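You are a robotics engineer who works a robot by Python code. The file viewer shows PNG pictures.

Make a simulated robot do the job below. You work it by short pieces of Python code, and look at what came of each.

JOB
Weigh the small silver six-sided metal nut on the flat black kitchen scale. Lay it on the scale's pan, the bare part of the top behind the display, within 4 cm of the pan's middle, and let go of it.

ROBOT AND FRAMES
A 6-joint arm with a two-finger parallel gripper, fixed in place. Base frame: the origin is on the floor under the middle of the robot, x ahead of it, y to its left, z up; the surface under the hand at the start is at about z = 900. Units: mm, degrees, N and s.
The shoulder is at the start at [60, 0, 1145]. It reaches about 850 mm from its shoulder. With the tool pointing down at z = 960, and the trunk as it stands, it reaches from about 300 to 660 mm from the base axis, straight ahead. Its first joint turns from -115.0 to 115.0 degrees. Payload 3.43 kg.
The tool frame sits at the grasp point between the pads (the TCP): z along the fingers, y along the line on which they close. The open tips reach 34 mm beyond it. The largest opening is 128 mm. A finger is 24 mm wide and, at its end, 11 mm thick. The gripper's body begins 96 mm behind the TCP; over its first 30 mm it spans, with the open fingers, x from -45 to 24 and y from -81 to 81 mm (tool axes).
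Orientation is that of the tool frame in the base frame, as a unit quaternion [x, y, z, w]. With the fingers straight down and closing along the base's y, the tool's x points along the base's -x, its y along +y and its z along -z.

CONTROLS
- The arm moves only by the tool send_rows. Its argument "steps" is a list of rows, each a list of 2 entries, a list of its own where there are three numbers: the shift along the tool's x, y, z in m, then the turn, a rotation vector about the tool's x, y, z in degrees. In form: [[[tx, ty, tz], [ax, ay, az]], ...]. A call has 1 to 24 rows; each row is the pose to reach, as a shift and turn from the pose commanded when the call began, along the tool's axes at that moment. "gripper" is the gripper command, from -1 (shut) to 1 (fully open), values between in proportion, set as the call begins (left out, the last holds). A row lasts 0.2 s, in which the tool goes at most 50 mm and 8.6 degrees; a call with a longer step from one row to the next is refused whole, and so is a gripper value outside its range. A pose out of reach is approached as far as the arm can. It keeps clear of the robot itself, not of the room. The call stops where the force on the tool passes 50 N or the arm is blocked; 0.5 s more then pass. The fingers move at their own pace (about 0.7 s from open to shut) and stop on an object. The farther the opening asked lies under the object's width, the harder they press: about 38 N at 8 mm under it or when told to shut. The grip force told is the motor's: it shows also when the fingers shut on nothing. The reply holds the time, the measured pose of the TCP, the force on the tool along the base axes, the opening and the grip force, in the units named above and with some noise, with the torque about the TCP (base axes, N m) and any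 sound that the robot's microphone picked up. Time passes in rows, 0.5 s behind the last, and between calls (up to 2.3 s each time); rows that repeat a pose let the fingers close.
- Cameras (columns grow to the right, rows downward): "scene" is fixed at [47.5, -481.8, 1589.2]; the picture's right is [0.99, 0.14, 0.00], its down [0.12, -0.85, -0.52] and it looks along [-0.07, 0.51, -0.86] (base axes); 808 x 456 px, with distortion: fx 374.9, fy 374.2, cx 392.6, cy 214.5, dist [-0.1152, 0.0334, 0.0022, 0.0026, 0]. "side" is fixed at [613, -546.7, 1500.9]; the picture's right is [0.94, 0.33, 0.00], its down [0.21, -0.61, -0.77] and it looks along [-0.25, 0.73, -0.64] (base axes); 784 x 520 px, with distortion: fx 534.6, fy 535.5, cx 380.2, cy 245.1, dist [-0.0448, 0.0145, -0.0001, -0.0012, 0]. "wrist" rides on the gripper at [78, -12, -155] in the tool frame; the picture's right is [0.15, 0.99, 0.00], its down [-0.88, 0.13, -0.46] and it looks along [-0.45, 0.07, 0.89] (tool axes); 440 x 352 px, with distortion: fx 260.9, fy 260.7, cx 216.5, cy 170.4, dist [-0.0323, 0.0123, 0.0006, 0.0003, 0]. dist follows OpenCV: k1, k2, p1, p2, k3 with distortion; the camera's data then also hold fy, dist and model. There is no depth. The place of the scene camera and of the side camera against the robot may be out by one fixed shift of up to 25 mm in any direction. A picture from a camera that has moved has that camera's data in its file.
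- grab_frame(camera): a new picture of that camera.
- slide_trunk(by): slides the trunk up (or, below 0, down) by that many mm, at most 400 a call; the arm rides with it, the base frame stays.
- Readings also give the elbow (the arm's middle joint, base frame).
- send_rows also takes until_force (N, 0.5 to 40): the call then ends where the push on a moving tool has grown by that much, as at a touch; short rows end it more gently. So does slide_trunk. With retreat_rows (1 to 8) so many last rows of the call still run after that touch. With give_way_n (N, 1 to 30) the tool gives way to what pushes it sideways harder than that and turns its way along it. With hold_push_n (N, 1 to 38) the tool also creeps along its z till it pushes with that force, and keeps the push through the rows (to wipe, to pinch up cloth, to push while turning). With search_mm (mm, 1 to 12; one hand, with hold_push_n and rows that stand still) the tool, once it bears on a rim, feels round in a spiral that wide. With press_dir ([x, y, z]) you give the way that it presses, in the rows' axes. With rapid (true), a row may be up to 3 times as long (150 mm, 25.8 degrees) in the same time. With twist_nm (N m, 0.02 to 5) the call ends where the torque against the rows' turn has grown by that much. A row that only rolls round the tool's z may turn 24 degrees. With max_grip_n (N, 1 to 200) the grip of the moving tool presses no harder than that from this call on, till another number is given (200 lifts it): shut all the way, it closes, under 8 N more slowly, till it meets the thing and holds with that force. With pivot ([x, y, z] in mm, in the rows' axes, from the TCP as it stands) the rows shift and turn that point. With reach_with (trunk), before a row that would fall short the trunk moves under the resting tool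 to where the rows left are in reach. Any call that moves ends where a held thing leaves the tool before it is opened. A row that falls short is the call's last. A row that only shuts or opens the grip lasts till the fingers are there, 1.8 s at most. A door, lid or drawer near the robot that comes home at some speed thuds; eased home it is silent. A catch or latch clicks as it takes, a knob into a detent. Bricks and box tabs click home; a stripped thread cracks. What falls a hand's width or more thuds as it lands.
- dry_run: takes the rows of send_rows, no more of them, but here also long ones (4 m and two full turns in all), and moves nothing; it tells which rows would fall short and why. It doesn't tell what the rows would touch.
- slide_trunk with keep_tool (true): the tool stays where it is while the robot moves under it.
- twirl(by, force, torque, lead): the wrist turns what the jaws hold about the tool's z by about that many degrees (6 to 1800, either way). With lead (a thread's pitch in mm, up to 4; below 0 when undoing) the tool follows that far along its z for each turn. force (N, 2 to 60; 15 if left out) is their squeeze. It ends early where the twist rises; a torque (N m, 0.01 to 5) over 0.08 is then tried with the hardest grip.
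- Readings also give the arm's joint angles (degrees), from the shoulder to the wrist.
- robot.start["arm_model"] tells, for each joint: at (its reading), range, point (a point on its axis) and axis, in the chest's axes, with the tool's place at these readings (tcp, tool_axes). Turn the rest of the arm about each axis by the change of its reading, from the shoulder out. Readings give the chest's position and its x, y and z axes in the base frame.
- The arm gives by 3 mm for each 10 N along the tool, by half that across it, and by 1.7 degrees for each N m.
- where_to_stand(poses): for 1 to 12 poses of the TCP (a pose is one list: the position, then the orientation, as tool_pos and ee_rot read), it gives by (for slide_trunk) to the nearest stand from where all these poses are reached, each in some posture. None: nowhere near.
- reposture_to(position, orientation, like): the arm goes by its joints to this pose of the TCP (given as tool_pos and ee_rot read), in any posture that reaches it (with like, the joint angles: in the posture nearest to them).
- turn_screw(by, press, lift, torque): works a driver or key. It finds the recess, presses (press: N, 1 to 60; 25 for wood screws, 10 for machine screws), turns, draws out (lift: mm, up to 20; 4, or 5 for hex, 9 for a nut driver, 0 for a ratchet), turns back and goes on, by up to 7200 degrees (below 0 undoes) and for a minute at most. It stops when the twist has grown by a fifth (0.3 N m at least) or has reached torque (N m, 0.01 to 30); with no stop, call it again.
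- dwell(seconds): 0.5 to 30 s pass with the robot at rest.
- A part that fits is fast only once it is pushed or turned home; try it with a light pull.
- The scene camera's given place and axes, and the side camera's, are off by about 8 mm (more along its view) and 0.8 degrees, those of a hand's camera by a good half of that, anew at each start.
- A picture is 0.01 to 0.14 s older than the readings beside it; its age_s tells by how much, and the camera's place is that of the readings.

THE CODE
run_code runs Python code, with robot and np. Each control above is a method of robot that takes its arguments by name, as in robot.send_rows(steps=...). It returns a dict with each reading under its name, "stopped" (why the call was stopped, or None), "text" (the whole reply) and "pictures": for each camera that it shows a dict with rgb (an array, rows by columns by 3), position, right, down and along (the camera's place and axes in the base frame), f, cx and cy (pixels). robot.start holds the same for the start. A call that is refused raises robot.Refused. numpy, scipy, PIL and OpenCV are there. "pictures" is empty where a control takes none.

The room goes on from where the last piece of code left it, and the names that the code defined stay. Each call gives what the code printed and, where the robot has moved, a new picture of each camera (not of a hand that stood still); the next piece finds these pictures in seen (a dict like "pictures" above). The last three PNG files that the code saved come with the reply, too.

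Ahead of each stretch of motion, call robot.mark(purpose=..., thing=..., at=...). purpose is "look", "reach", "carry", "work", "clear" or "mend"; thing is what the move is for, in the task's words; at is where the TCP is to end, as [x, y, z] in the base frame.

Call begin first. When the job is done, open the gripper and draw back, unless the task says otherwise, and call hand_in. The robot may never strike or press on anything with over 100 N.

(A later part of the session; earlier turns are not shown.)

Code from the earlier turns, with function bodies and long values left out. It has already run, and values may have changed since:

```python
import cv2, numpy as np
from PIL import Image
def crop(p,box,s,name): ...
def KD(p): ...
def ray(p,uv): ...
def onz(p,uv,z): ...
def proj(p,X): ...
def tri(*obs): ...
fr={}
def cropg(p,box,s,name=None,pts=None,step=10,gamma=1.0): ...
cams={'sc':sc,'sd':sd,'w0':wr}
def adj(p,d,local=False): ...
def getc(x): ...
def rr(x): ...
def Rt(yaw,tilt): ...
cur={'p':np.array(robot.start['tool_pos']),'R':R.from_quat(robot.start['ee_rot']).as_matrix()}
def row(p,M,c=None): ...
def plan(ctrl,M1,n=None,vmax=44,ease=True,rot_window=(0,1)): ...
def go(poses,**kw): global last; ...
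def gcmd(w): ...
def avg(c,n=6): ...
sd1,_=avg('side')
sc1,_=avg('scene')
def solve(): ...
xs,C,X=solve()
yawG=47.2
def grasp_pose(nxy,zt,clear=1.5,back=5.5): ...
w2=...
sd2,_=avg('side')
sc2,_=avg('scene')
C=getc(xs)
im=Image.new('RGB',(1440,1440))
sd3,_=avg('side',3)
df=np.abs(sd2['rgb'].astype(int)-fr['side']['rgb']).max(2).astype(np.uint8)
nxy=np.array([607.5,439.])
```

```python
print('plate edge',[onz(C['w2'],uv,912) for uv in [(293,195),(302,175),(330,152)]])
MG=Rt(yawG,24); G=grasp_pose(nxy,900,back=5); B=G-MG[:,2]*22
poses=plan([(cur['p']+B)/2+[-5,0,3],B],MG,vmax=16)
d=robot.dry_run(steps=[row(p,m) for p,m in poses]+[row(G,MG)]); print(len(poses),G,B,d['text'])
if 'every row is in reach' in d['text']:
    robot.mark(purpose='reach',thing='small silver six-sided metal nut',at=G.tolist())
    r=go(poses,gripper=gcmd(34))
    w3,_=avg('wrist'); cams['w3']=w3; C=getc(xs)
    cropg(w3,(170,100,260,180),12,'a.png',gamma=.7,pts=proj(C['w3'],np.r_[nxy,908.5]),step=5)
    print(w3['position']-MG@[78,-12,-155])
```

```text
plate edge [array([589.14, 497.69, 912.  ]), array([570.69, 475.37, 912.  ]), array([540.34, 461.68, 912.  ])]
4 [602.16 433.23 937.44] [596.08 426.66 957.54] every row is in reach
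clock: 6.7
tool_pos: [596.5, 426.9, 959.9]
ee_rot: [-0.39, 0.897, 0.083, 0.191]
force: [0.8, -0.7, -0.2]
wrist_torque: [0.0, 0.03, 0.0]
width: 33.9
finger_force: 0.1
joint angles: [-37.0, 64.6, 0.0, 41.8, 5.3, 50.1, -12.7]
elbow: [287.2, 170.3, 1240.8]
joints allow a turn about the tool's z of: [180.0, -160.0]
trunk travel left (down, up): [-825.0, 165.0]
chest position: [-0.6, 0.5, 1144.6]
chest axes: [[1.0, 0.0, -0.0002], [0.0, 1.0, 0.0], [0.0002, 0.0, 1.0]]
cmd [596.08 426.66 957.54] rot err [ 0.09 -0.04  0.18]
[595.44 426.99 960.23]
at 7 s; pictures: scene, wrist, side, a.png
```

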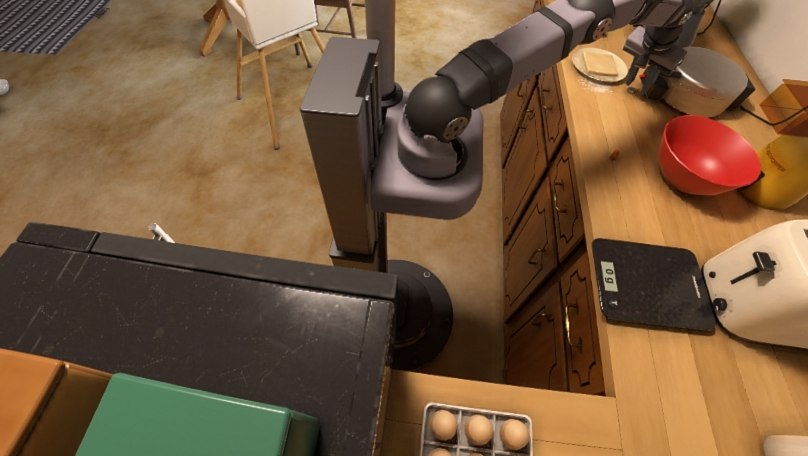

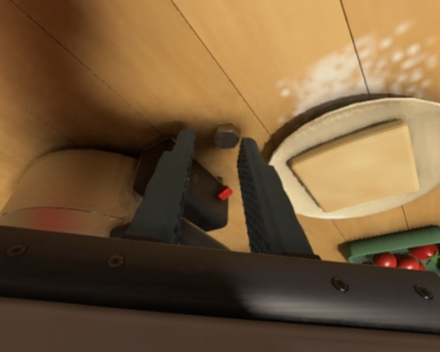

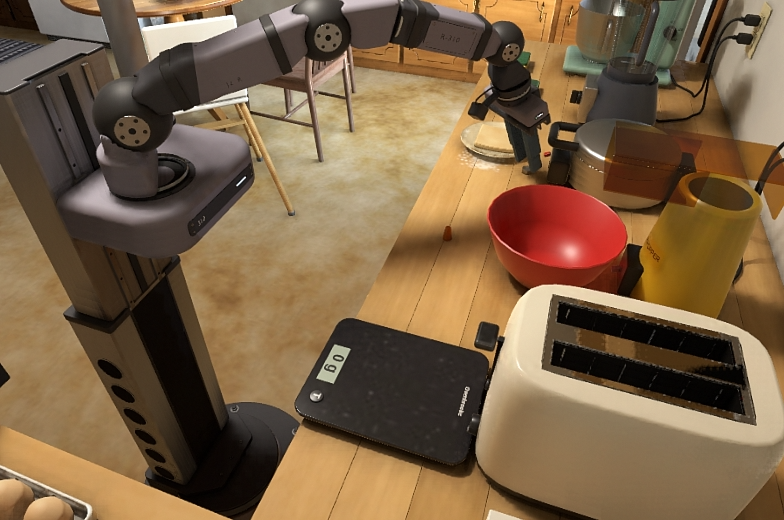

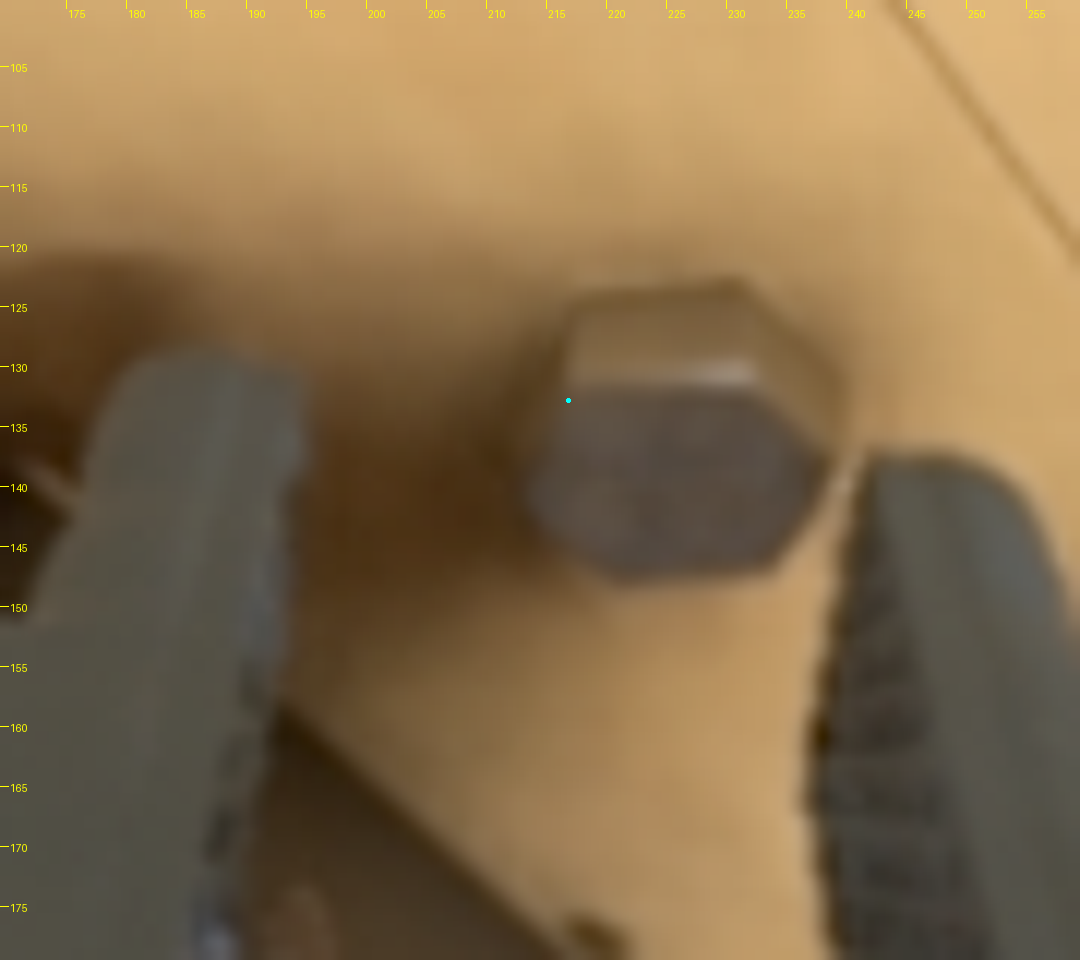

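```python
sd3,_=avg('side'); sc3,_=avg('scene')
hexv=[(217,131),(231.5,130.5),(239,138.5),(234,147),(220.5,148.3),(213,140.5)]
for z in (906,908.5,911):
    V=np.array([onz(C['w3'],uv,z) for uv in hexv]); c=V.mean(0); print(c,np.linalg.norm(V-c,axis=1),np.degrees(np.arctan2((V-c)[:,1],(V-c)[:,0]))%60)
V=np.array([onz(C['w3'],uv,908.5) for uv in hexv])
for h in (7,8,9,10): print(h,proj(C['w3'],V[1]-[0,0,h]))
print('lever',proj(C['w3'],[637.6,493.7,923.8]),'blockcorner',proj(C['w3'],[650.9,427.1,944.]))
im=Image.new('RGB',(1440,1440))
im.paste(cropg(sd2,(500,140,560,200),12,gamma=.7,pts=proj(C['sd'],V)),(0,0)); im.paste(cropg(sd3,(500,140,560,200),12,gamma=.7,pts=proj(C['sd'],V)),(720,0))
im.paste(cropg(sc2,(610,65,670,125),12,gamma=.7,pts=proj(C['sc'],V)),(0,720)); im.paste(cropg(sc3,(610,65,670,125),12,gamma=.7,pts=proj(C['sc'],V)),(720,720)); im.save('b.png')
cropg(w3,(120,30,440,260),4,'c.png',gamma=.6,pts=proj(C['w3'],np.array([[637.6,493.7,923.8],[650.9,427.1,944.]]+[X[k] for k in('b1','b2','b3','b4')])))
```

```text
[606.85 451.35 906.  ] [12.2  11.56 11.42 11.66 12.11 11.28] [33.6  32.15 33.8  35.02 33.1  34.  ]
[605.44 449.36 908.5 ] [12.02 11.38 11.24 11.48 11.93 11.1 ] [33.6  32.15 33.8  35.02 33.1  34.  ]
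[604.02 447.37 911.  ] [11.83 11.2  11.07 11.31 11.74 10.93] [33.6  32.15 33.8  35.02 33.1  34.  ]
7 [[231.67 124.82]]
8 [[231.69 124.03]]
9 [[231.71 123.24]]
10 [[231.73 122.46]]
lever [[223.09 190.71]] blockcorner [[161.52 175.65]]
at 7 s; pictures: b.png, c.png
```

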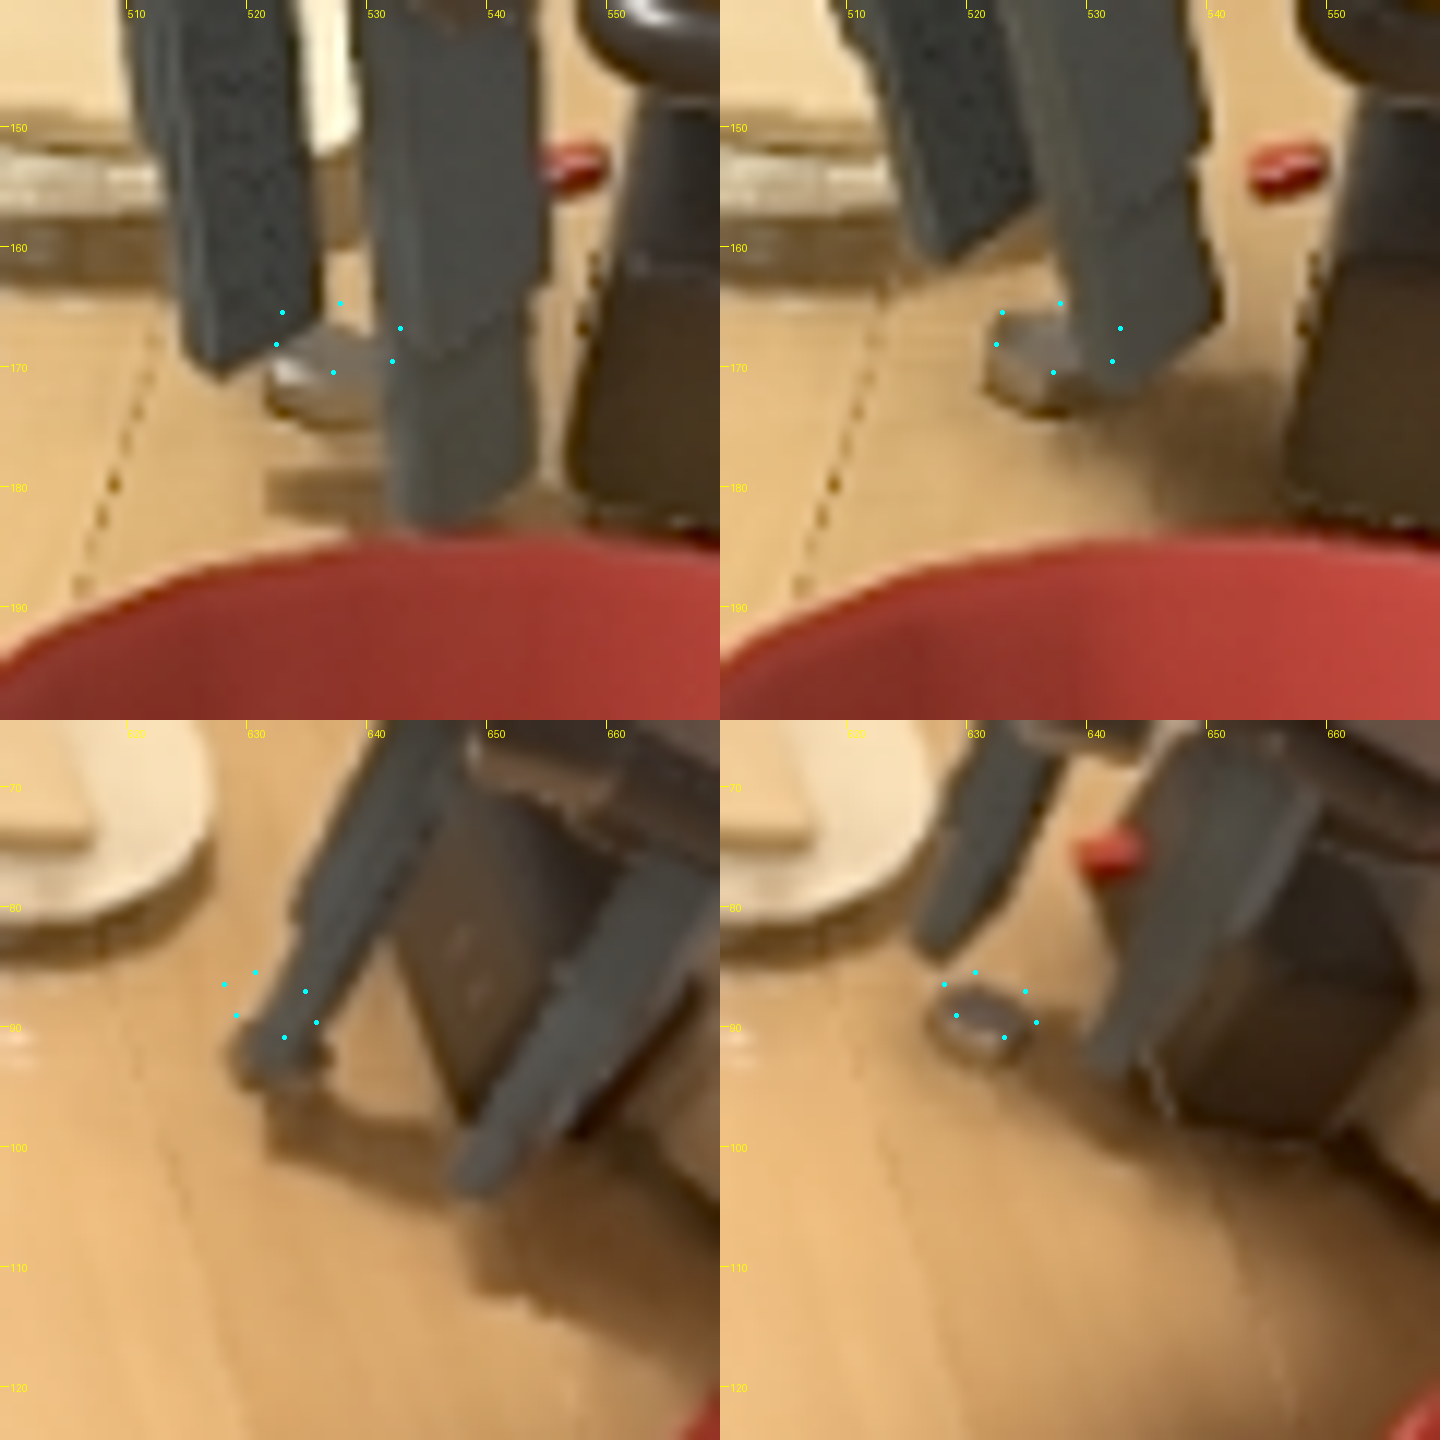

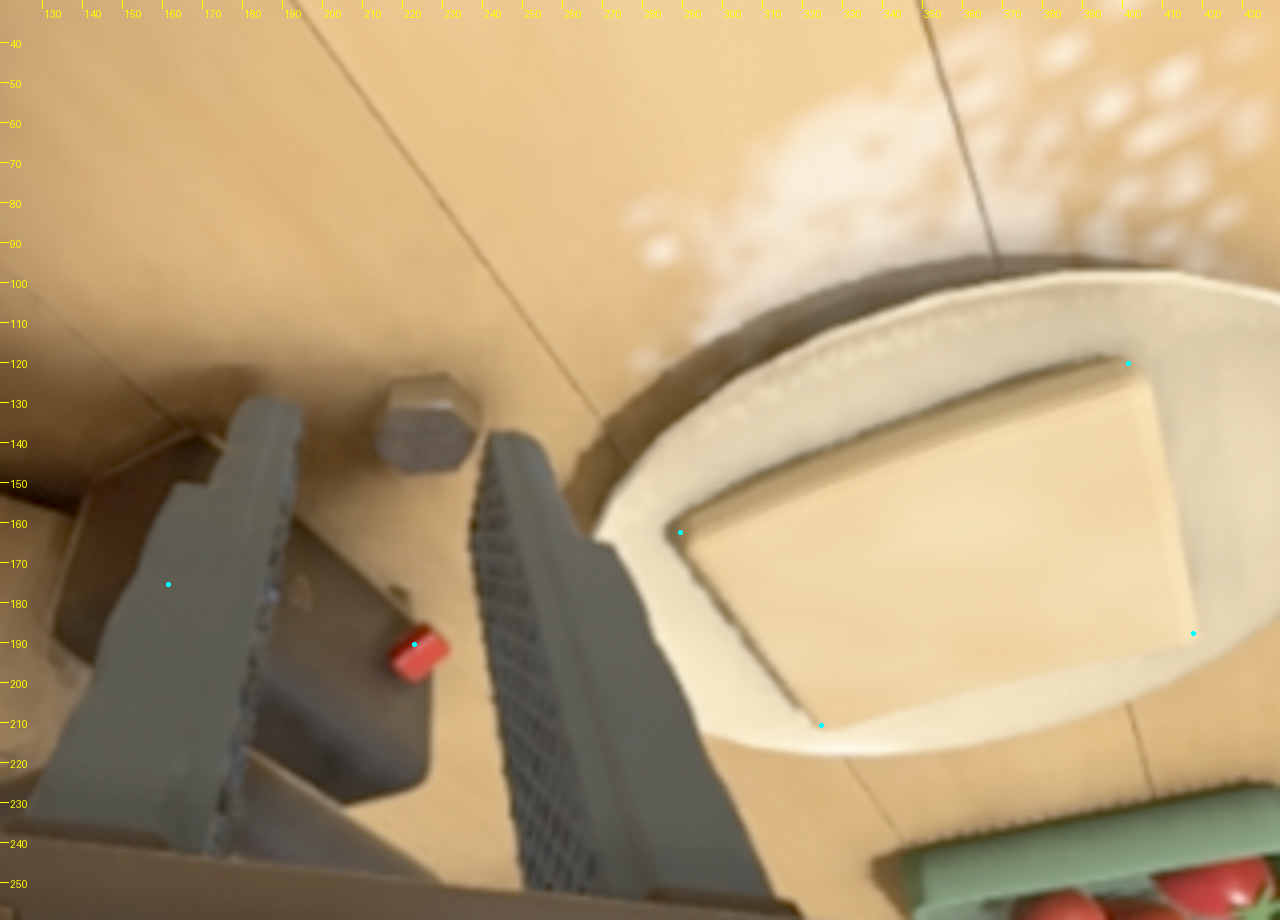

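```python
yawG=33.6; rG=np.array([np.cos(np.radians(yawG)),np.sin(np.radians(yawG)),0])
nxy=np.array([605.2,448.7]); MG=Rt(yawG,24); G=grasp_pose(nxy,900,clear=0,back=5)
B=G-MG[:,2]*15
poses=plan([B-MG[:,2]*7,B],MG,n=3,ease=False)+[(G-MG[:,2]*k,MG) for k in (10,6,3.5,1.7,0)]
d=robot.dry_run(steps=[row(p,m) for p,m in poses]); print(G,np.array([p for p,_ in poses]),d['text'])
if 'every row is in reach' in d['text']:
    robot.mark(purpose='reach',thing='small silver six-sided metal nut',at=G.tolist())
    r=go(poses,until_force=3.5)
    w4,_=avg('wrist'); cams['w4']=w4; C=getc(xs)
    cropg(w4,(170,105,260,185),12,'a.png',gamma=.55,pts=proj(C['w4'],np.r_[nxy,908.5]),step=5)
    print(w4['position']-MG@[78,-12,-155])
```

```text
[598.65 444.35 935.94] [[594.13 432.21 956.52]
 [592.87 437.54 954.25]
 [593.57 440.97 949.64]
 [595.26 442.1  945.08]
 [596.62 443.   941.42]
 [597.46 443.56 939.14]
 [598.07 443.96 937.49]
 [598.65 444.35 935.94]] every row is in reach
clock: 8.9
tool_pos: [598.5, 443.7, 936.6]
ee_rot: [-0.283, 0.937, 0.061, 0.197]
force: [0.2, -0.2, -0.5]
wrist_torque: [0.0, 0.02, 0.0]
width: 33.9
finger_force: 0.2
joint angles: [-40.4, 72.0, 0.0, 31.6, -3.2, 52.7, 8.3]
elbow: [282.9, 190.3, 1202.3]
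joints allow a turn about the tool's z of: [160.0, -180.0]
trunk travel left (down, up): [-825.0, 165.0]
chest position: [-0.7, 0.6, 1144.6]
chest axes: [[1.0, 0.0, -0.0001], [0.0, 1.0, -0.0001], [0.0001, 0.0001, 1.0]]
cmd [598.65 444.35 935.94] rot err [-0.17  0.2   0.02]
[598.42 443.52 938.23]
at 9 s; pictures: scene, wrist, side, a.png
```

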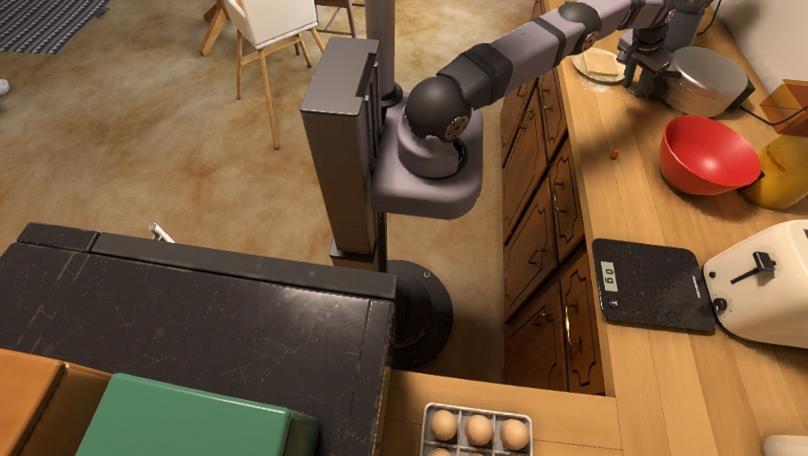

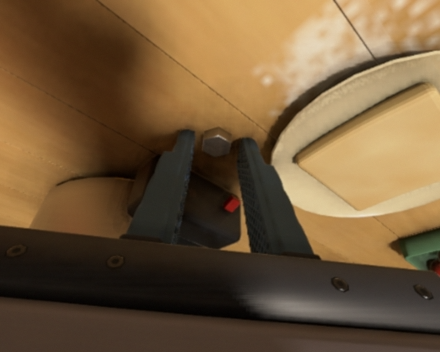

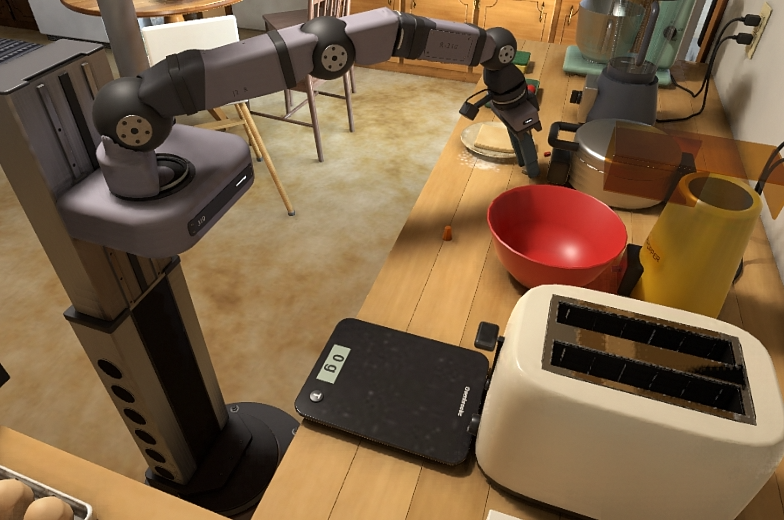

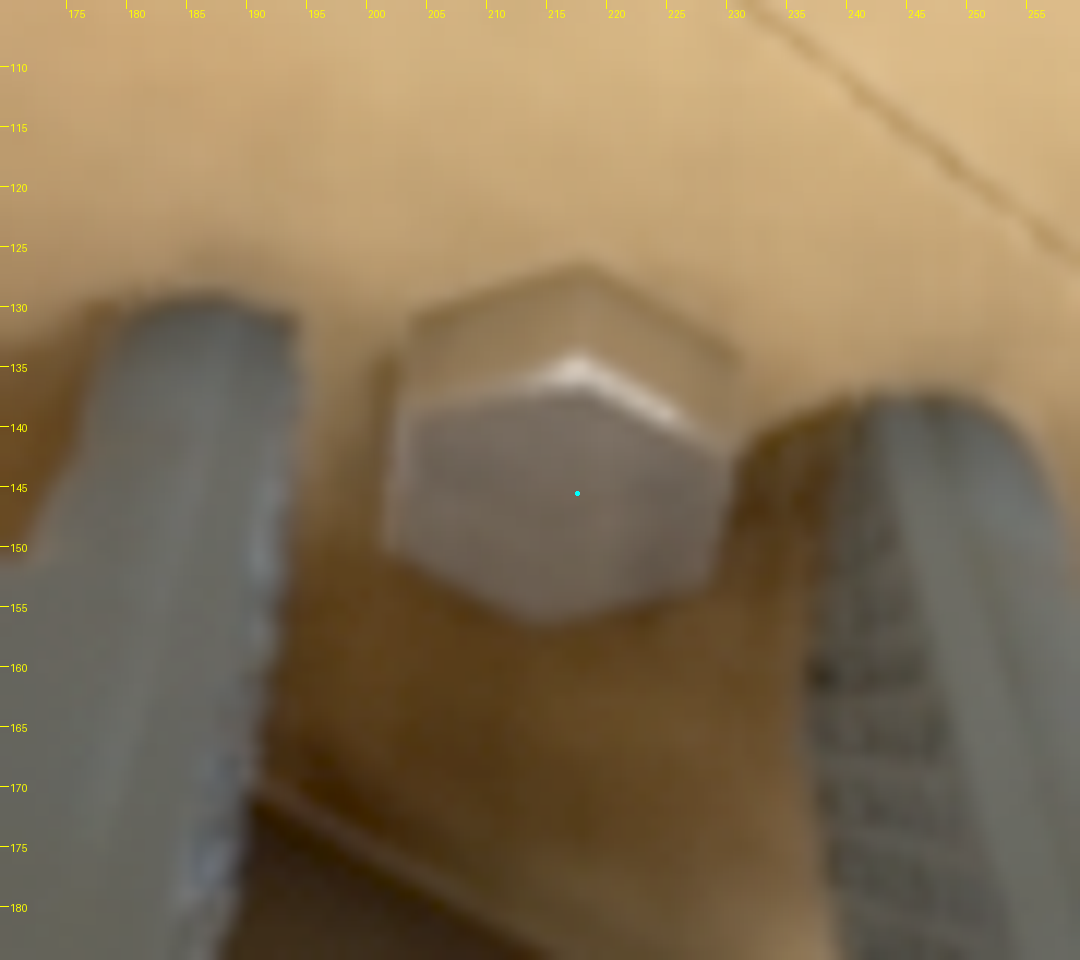

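```python
robot.mark(purpose='reach',thing='small silver six-sided metal nut',at=G.tolist())
r=go([(G,MG)],gripper=-1,max_grip_n=25)
w5,_=avg('wrist',3)
cropg(w5,(170,105,260,185),12,'a.png',gamma=.55,step=5)
```

```text
clock: 9.7
tool_pos: [597.6, 442.4, 936.9]
ee_rot: [-0.283, 0.937, 0.061, 0.198]
force: [0.0, -0.4, -0.1]
mean force: [0.1, -0.18, -0.07]
wrist_torque: [0.03, -0.01, -0.03]
width: 22.5
finger_force: 22.6
joint angles: [-40.4, 71.9, 0.0, 31.5, -3.2, 52.8, 8.3]
elbow: [282.9, 190.3, 1202.3]
joints allow a turn about the tool's z of: [160.0, -180.0]
trunk travel left (down, up): [-825.0, 165.0]
chest position: [-0.8, 0.5, 1144.6]
chest axes: [[1.0, 0.0, 0.0], [0.0, 1.0, 0.0], [0.0, 0.0, 1.0]]
cmd [598.65 444.35 935.94] rot err [-0.13  0.1   0.02]
at 10 s; pictures: scene, wrist, side, a.png
```

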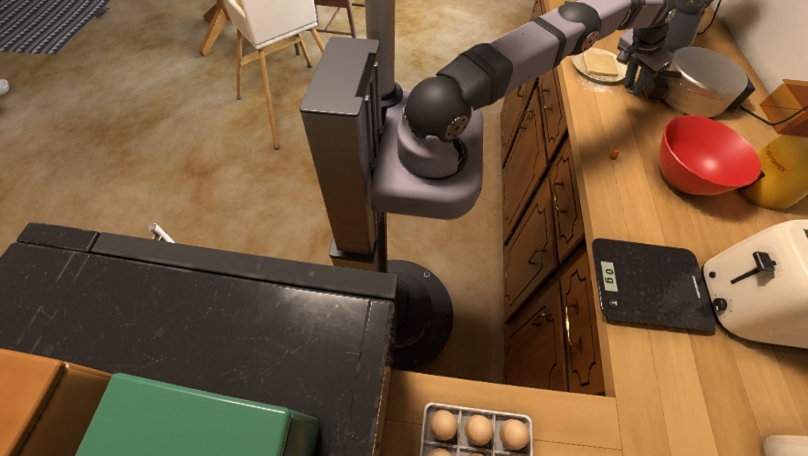

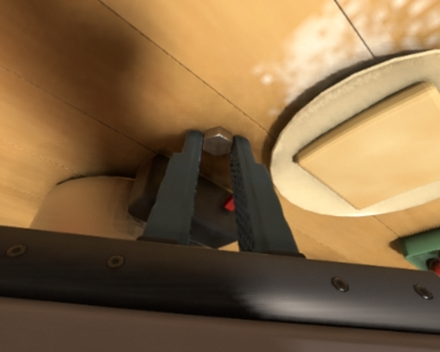

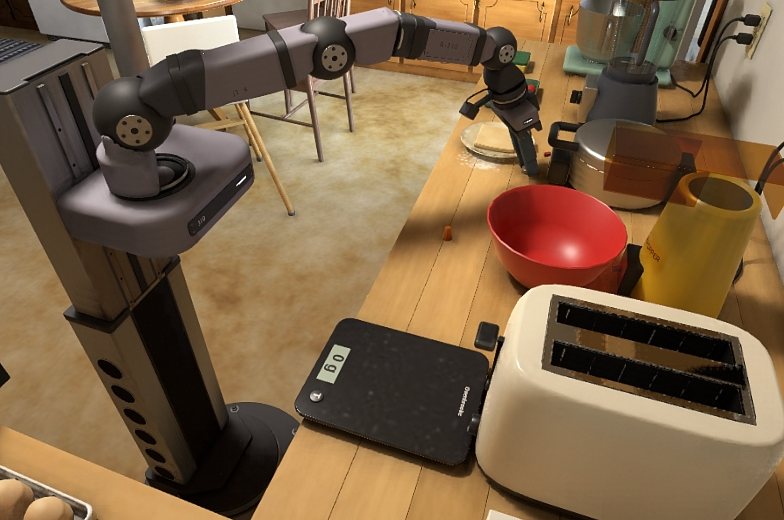

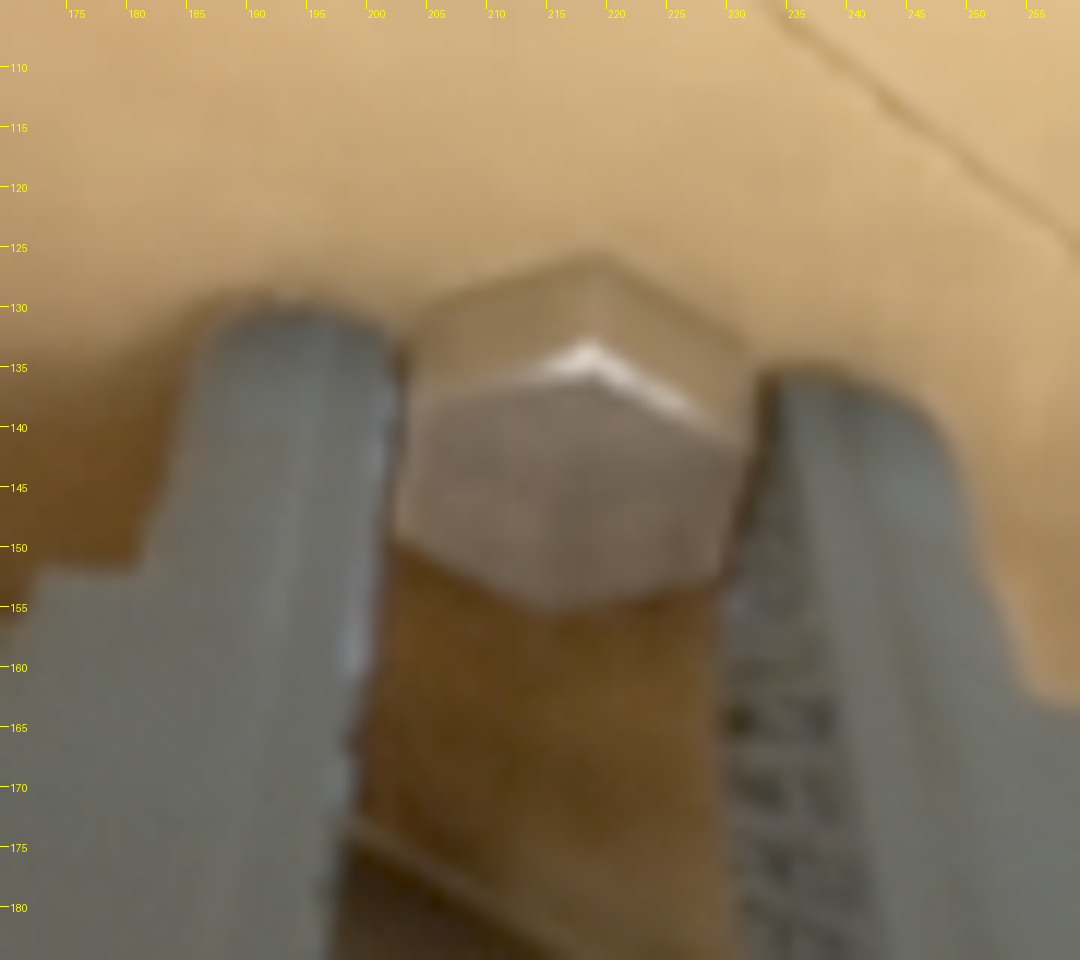

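```python
off=MG.T@(np.r_[nxy,900]-G)   # nut's bottom centre in the tool frame
MP=Rt(-12,24); PAN=np.array([530,-150,916.2]); PL=PAN-MP@off; H=PL+[-2,0,14]
poses=plan([G+[-35,-22,130],[490,330,1090],[470,60,1080],H+[-20,0,110],H],MP,vmax=42,rot_window=(0.08,0.92))
pp=np.array([p+m@off for p,m in poses]); print(len(poses),off,PL); print(np.c_[pp,np.linalg.norm(pp[:,:2]-[672,155],axis=1)-105])
d=robot.dry_run(steps=[row(p,m) for p,m in poses]); print(d['text'])
if 'every row is in reach' in d['text']:
    robot.mark(purpose='carry',thing='small silver six-sided metal nut',at=PL.tolist())
    r=go(poses)
    w6,_=avg('wrist'); cams['w6']=w6; C=getc(xs)
    cropg(w6,(0,0,440,260),3,'a.png',gamma=.6,pts=proj(C['w6'],np.array([PAN]+[X[k] for k in('dA','dB','dC','dD','T','s1','s2')])),step=20)
```

```text
20 [ 7.43 -0.   36.03] [ 522.31 -148.36  952.14]
[[ 601.57  446.22  912.52  194.62]
 [ 593.03  438.9   936.52  189.67]
 [ 577.89  420.37  968.21  176.56]
 [ 562.16  392.96  992.48  157.09]
 [ 547.98  359.62 1009.36  134.27]
 [ 536.08  323.07 1020.67  111.15]
 [ 526.39  284.85 1028.11   90.1 ]
 [ 518.63  245.73 1032.8    73.2 ]
 [ 512.56  206.11 1035.44   62.43]
 [ 507.98  166.19 1036.42   59.4 ]
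 [ 504.74  126.11 1035.94   64.73]
 [ 502.78   85.99 1034.06   77.75]
 [ 502.04   45.92 1030.7    96.95]
 [ 502.54    6.04 1025.62  120.63]
 [ 504.35  -33.45 1018.3   147.23]
 [ 507.64  -72.08 1007.75  175.32]
 [ 512.72 -108.58  991.92  202.97]
 [ 519.96 -138.35  966.71  225.41]
 [ 525.48 -148.75  943.15  232.24]
 [ 528.   -150.    930.2   232.28]]
every row is in reach
clock: 14.2
tool_pos: [520.8, -148.9, 967.0]
ee_rot: [0.103, 0.973, -0.021, 0.204]
force: [-0.1, -1.1, 0.9]
wrist_torque: [-0.03, 0.0, -0.02]
width: 22.5
finger_force: 22.4
joint angles: [19.6, 24.7, 0.0, 113.8, 10.0, 18.2, -16.4]
elbow: [207.1, -51.6, 1399.1]
joints allow a turn about the tool's z of: [190.0, -150.0]
trunk travel left (down, up): [-825.0, 165.0]
chest position: [-0.8, 0.5, 1144.6]
chest axes: [[1.0, 0.0, 0.0], [0.0, 1.0, 0.0], [0.0, 0.0, 1.0]]
cmd [ 520.31 -148.36  966.14] rot err [-0.03  0.32  0.09]
at 14 s; pictures: scene, wrist, side, a.png
```

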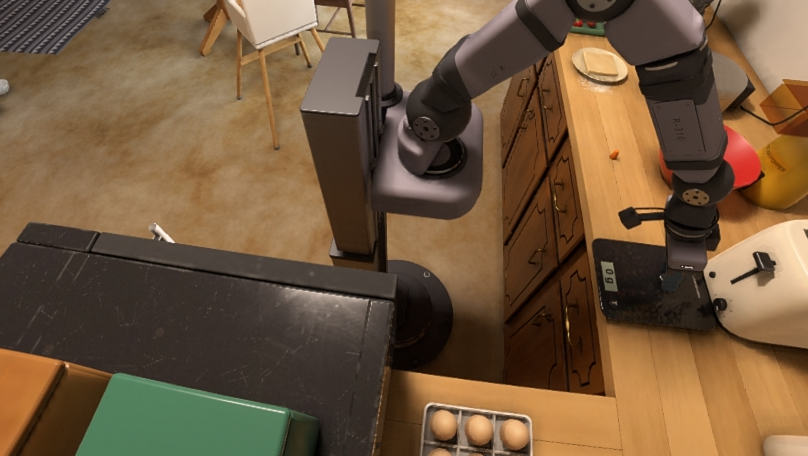

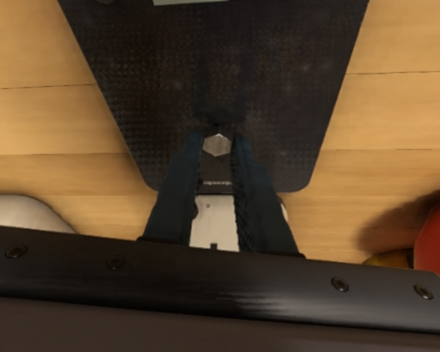

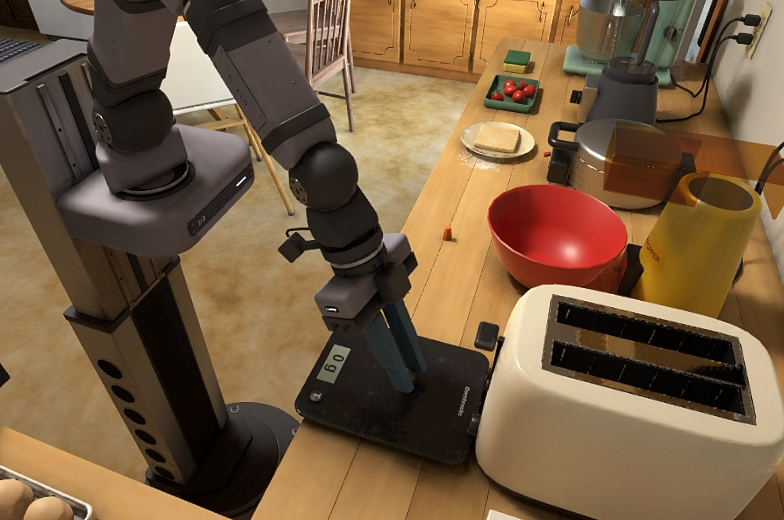

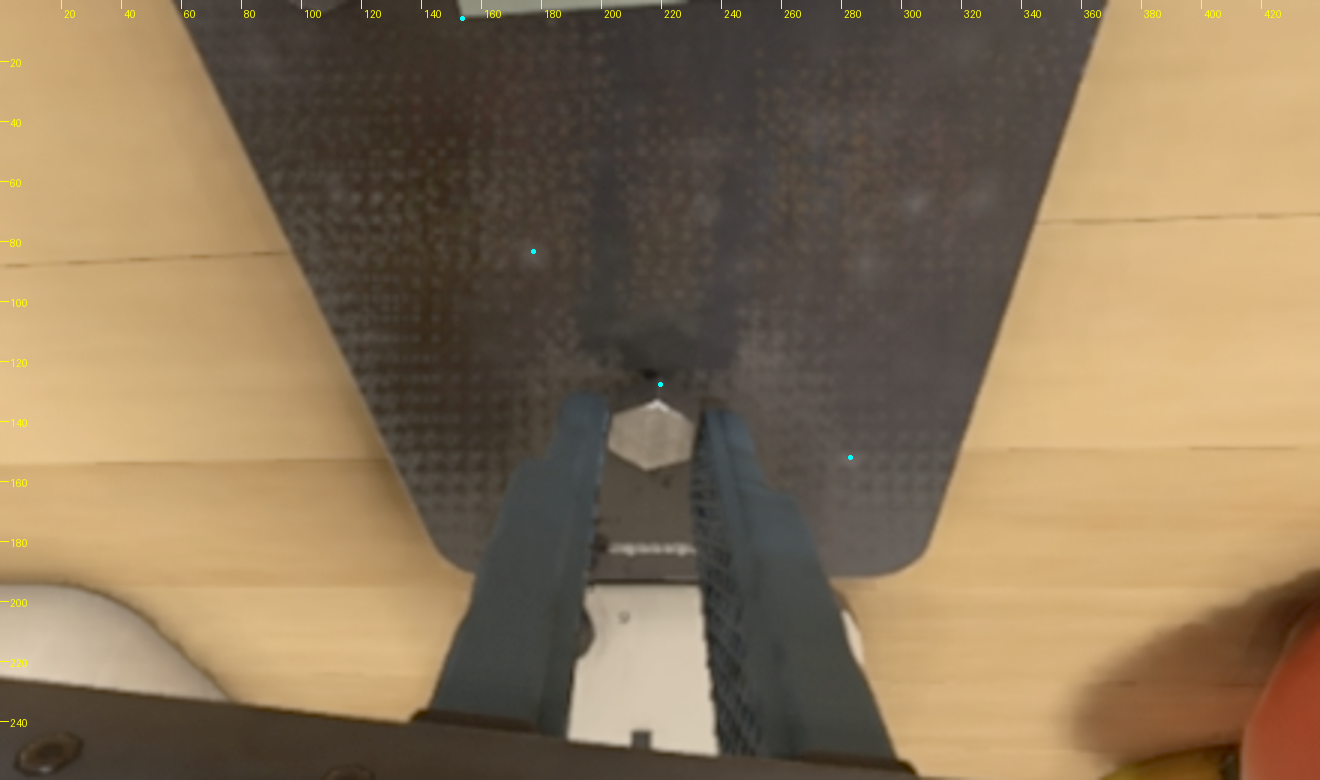

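```python
poses=[(PL+[-2*max(k,0)/14,0,k],MP) for k in (9,5,2.5,1,-0.3,-1.5,-2.5)]
robot.mark(purpose='carry',thing='small silver six-sided metal nut',at=PL.tolist())
r=go(poses,until_force=2)
s4,_=avg('side',3); w7,_=avg('wrist',3)
a=cropg(s4,(290,320,450,430),6,'a.png',gamma=.6); cropg(w7,(170,95,260,175),10,'b.png',gamma=.55,step=5)
```

```text
clock: 15.7
tool_pos: [520.3, -148.4, 956.9]
ee_rot: [0.103, 0.973, -0.021, 0.204]
force: [0.0, -0.4, 0.3]
wrist_torque: [-0.02, 0.0, 0.04]
width: 22.5
finger_force: 22.0
joint angles: [19.5, 26.4, 0.0, 113.7, 10.8, 16.7, -17.2]
elbow: [215.5, -54.8, 1394.7]
joints allow a turn about the tool's z of: [190.0, -150.0]
trunk travel left (down, up): [-825.0, 165.0]
chest position: [-0.9, 0.5, 1144.6]
chest axes: [[1.0, 0.0, 0.0001], [0.0, 1.0, 0.0], [-0.0001, 0.0, 1.0]]
stopped in row 5: the force on the tool changed by as much as was asked; the commanded pose now lies on the row's line, as far along as the tool got
cmd [ 520.3 -148.4  956.9] rot err [-0.  0. -0.]
at 16 s; pictures: scene, wrist, side, a.png, b.png
```

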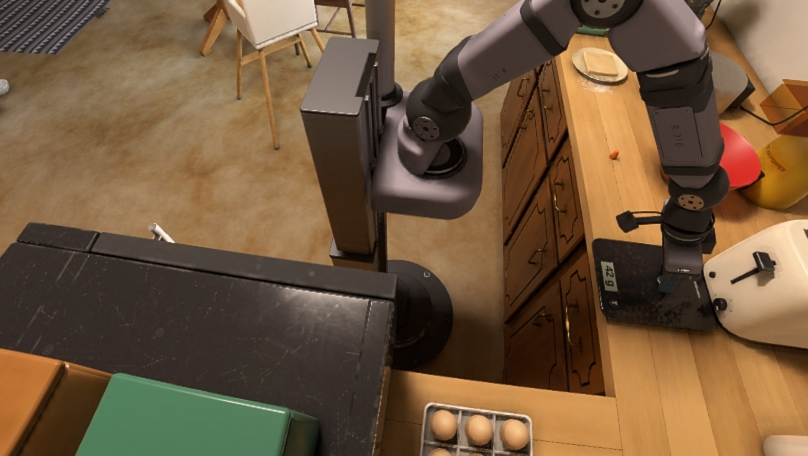

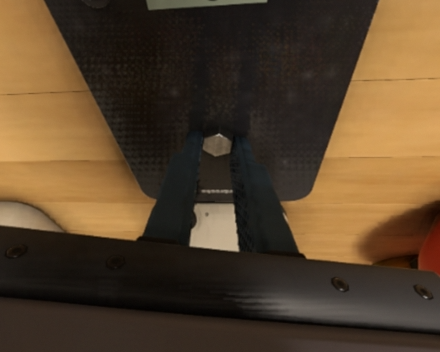

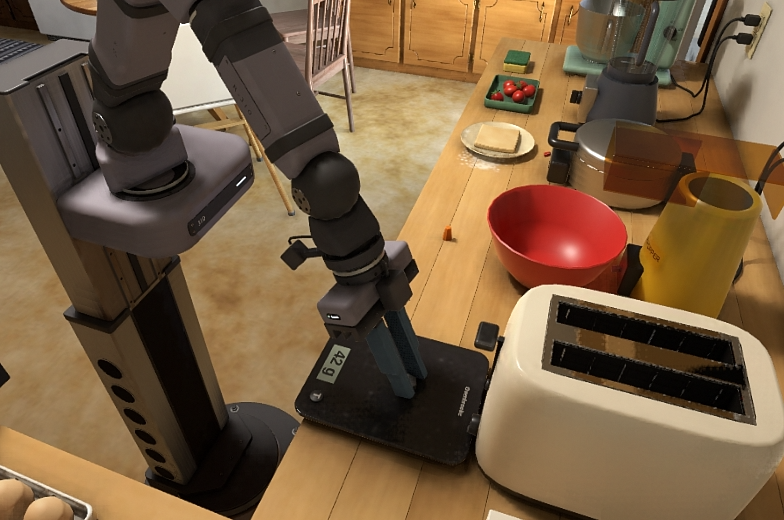

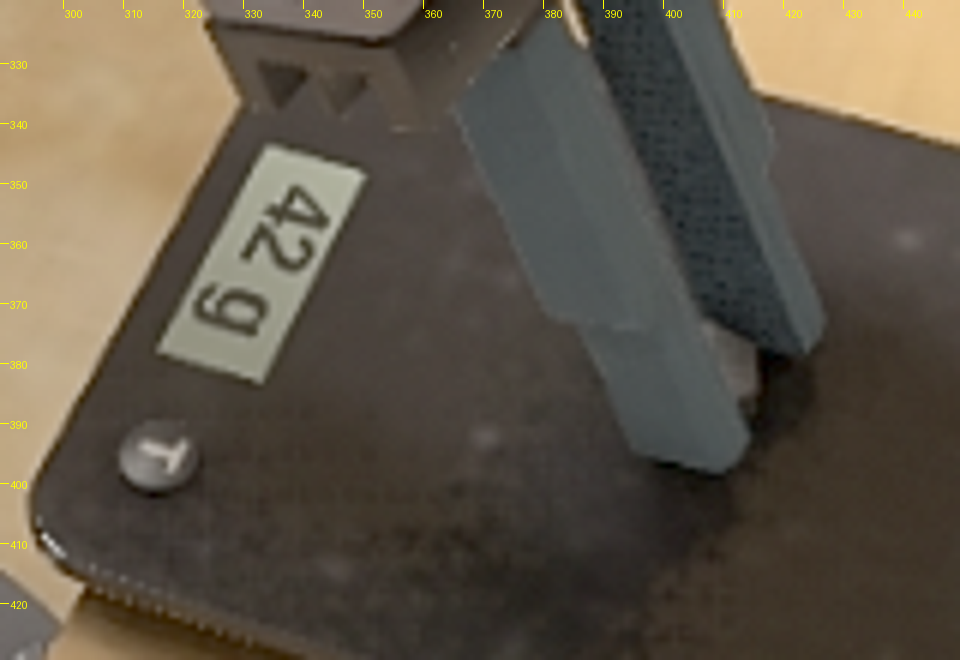

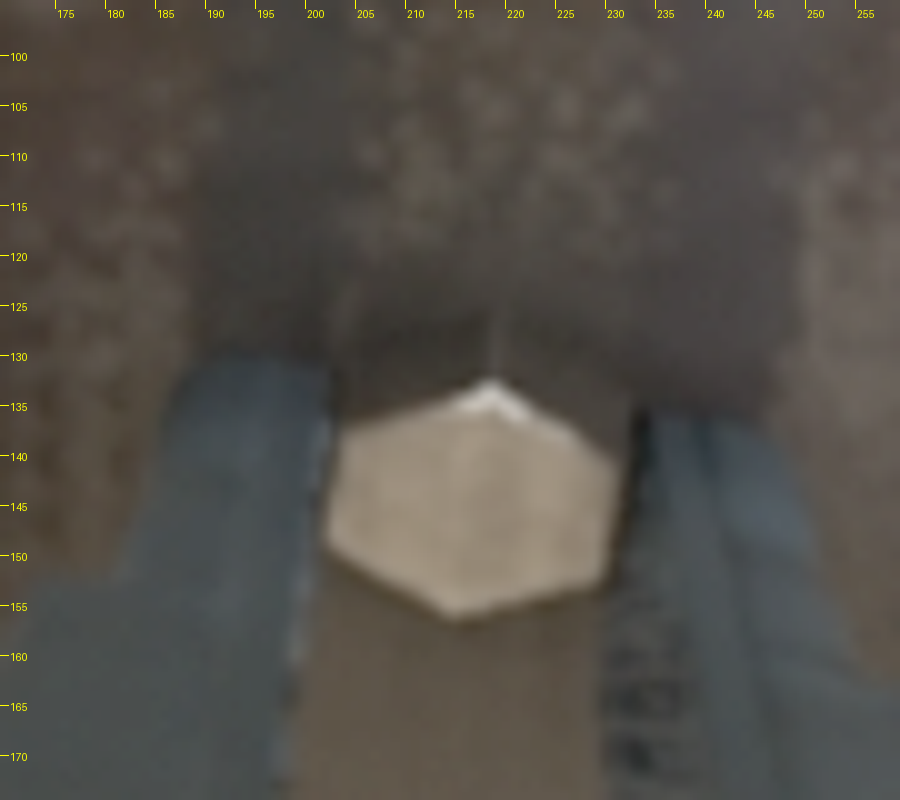

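```python
p0=cur['p'].copy(); E=p0+np.array([-70,12,150.])
robot.mark(purpose='clear',thing='small silver six-sided metal nut',at=E.tolist())
r=go([(p0,cur['R'])],gripper=gcmd(44))
if r['width']>35:
    poses=plan([p0+[-8,2,50],E],MP,vmax=40)
    r=go(poses,gripper=1)
    s5,_=avg('side',3); w8,_=avg('wrist',3); sc5,_=avg('scene',3)
    cropg(s5,(280,300,500,480),5,'a.png',gamma=.7); cropg(w8,(100,40,340,240),4,'b.png',gamma=.6)
```

```text
clock: 16.3
tool_pos: [520.3, -148.4, 956.8]
ee_rot: [0.103, 0.973, -0.021, 0.204]
force: [0.3, -0.1, -0.5]
mean force: [-0.01, -0.12, 0.45]
wrist_torque: [-0.01, 0.01, 0.02]
width: 43.7
finger_force: 0.0
joint angles: [19.5, 26.4, 0.0, 113.7, 10.8, 16.7, -17.2]
elbow: [215.5, -54.8, 1394.7]
joints allow a turn about the tool's z of: [190.0, -150.0]
trunk travel left (down, up): [-825.0, 165.0]
chest position: [-0.8, 0.5, 1144.6]
chest axes: [[1.0, 0.0, 0.0], [0.0, 1.0, 0.0], [0.0, 0.0, 1.0]]
cmd [ 520.3 -148.4  956.9] rot err [-0.  0. -0.]
clock: 18.1
tool_pos: [447.5, -136.1, 1103.6]
ee_rot: [0.103, 0.972, -0.021, 0.21]
force: [0.4, 0.2, -0.6]
wrist_torque: [-0.03, 0.03, 0.02]
width: 127.9
finger_force: 0.0
joint angles: [22.0, -2.1, 0.0, 119.7, 6.9, 38.6, -14.4]
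elbow: [84.2, -7.4, 1445.8]
joints allow a turn about the tool's z of: [180.0, -160.0]
trunk travel left (down, up): [-825.0, 165.0]
chest position: [-0.9, 0.6, 1144.6]
chest axes: [[1.0, 0.0, 0.0001], [0.0, 1.0, -0.0001], [-0.0001, 0.0001, 1.0]]
cmd [ 450.3 -136.4 1106.9] rot err [-0.1  -0.37  0.12]
at 18 s; pictures: scene, wrist, side, a.png, b.png
```

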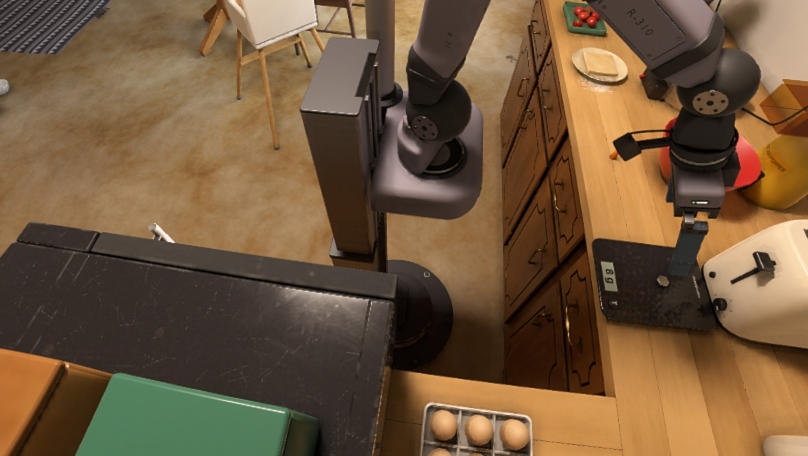

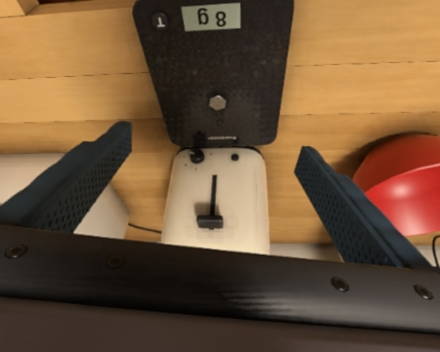

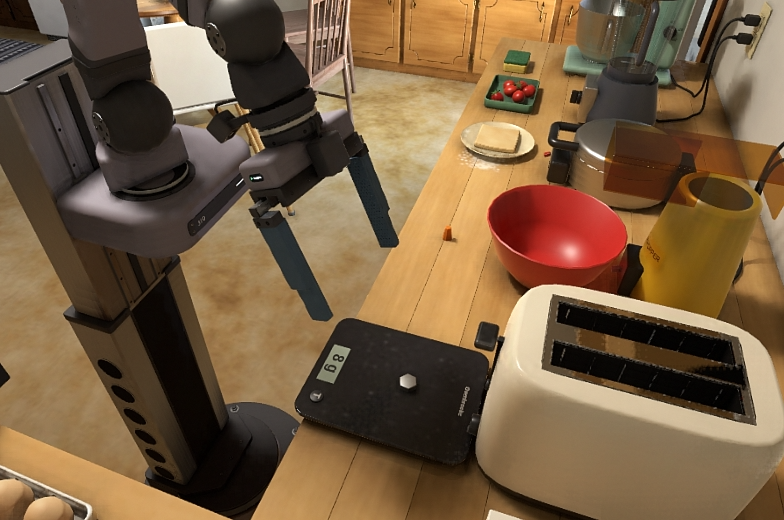

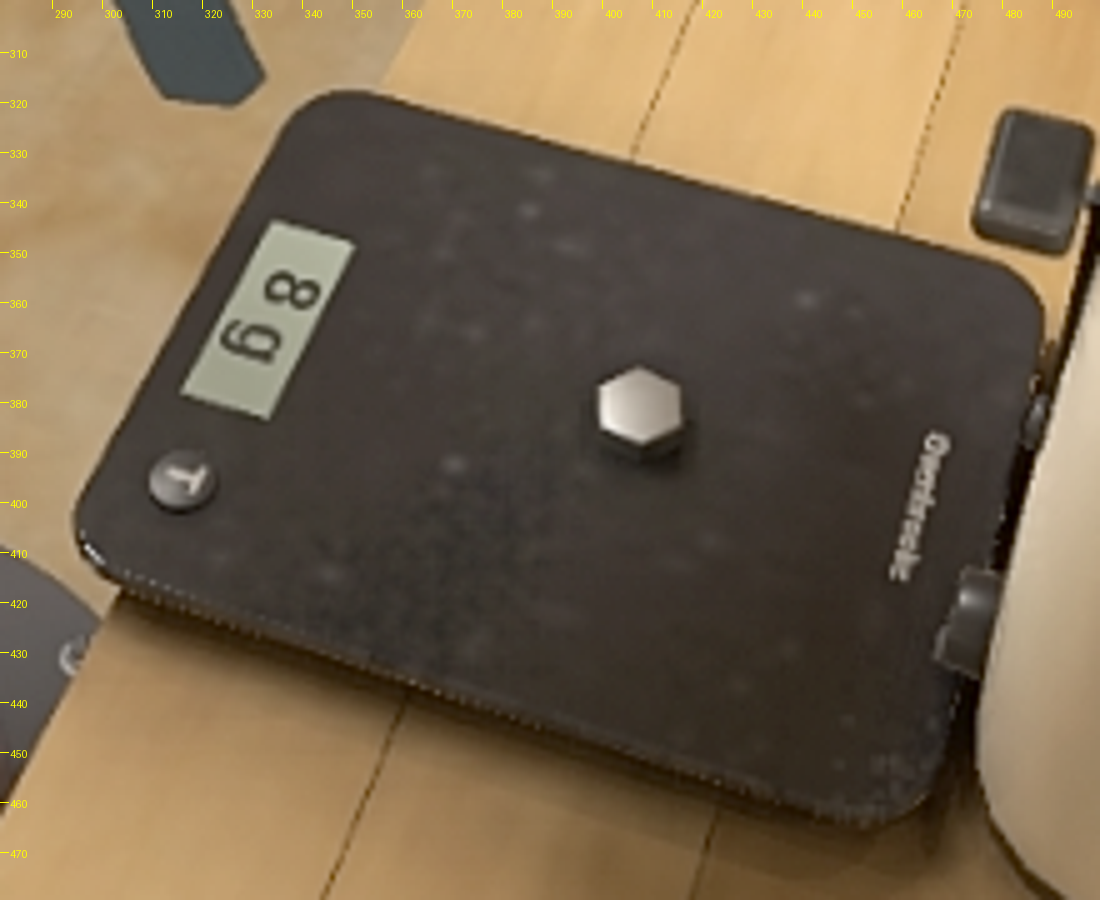

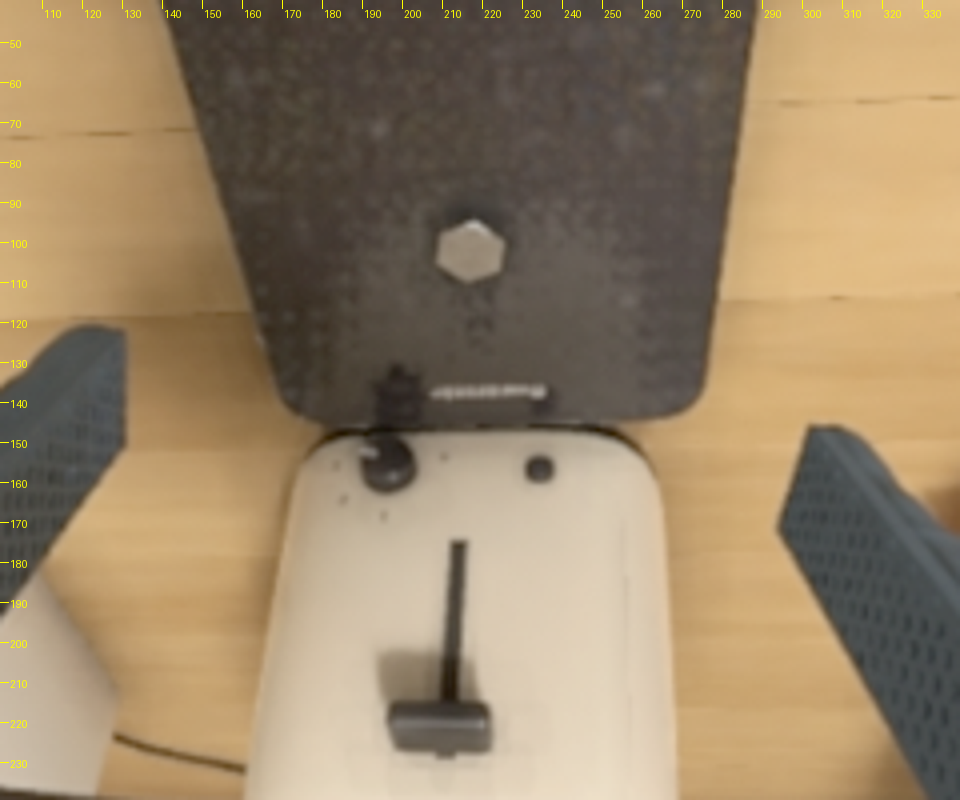

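```python
cams['w8']=w8; C=getc(xs)
n=tri((C['sd'],(407.5,380.3)),(C['w8'],(217,102)),(C['sc'],(663.5,280.5))); print(n,'from pan middle',np.linalg.norm(n[0][:2]-[530,-150]))
im=Image.new('RGB',(784,1040)); im.paste(Image.fromarray(fr['side']['rgb']),(0,0)); im.paste(Image.fromarray(s5['rgb']),(0,520)); im.save('a.png')
```

```text
(array([ 529.2, -150.8,  925.8]), [0.3, 1.0, 0.9]) from pan middle 1.131370849898452
at 18 s; pictures: a.png
```

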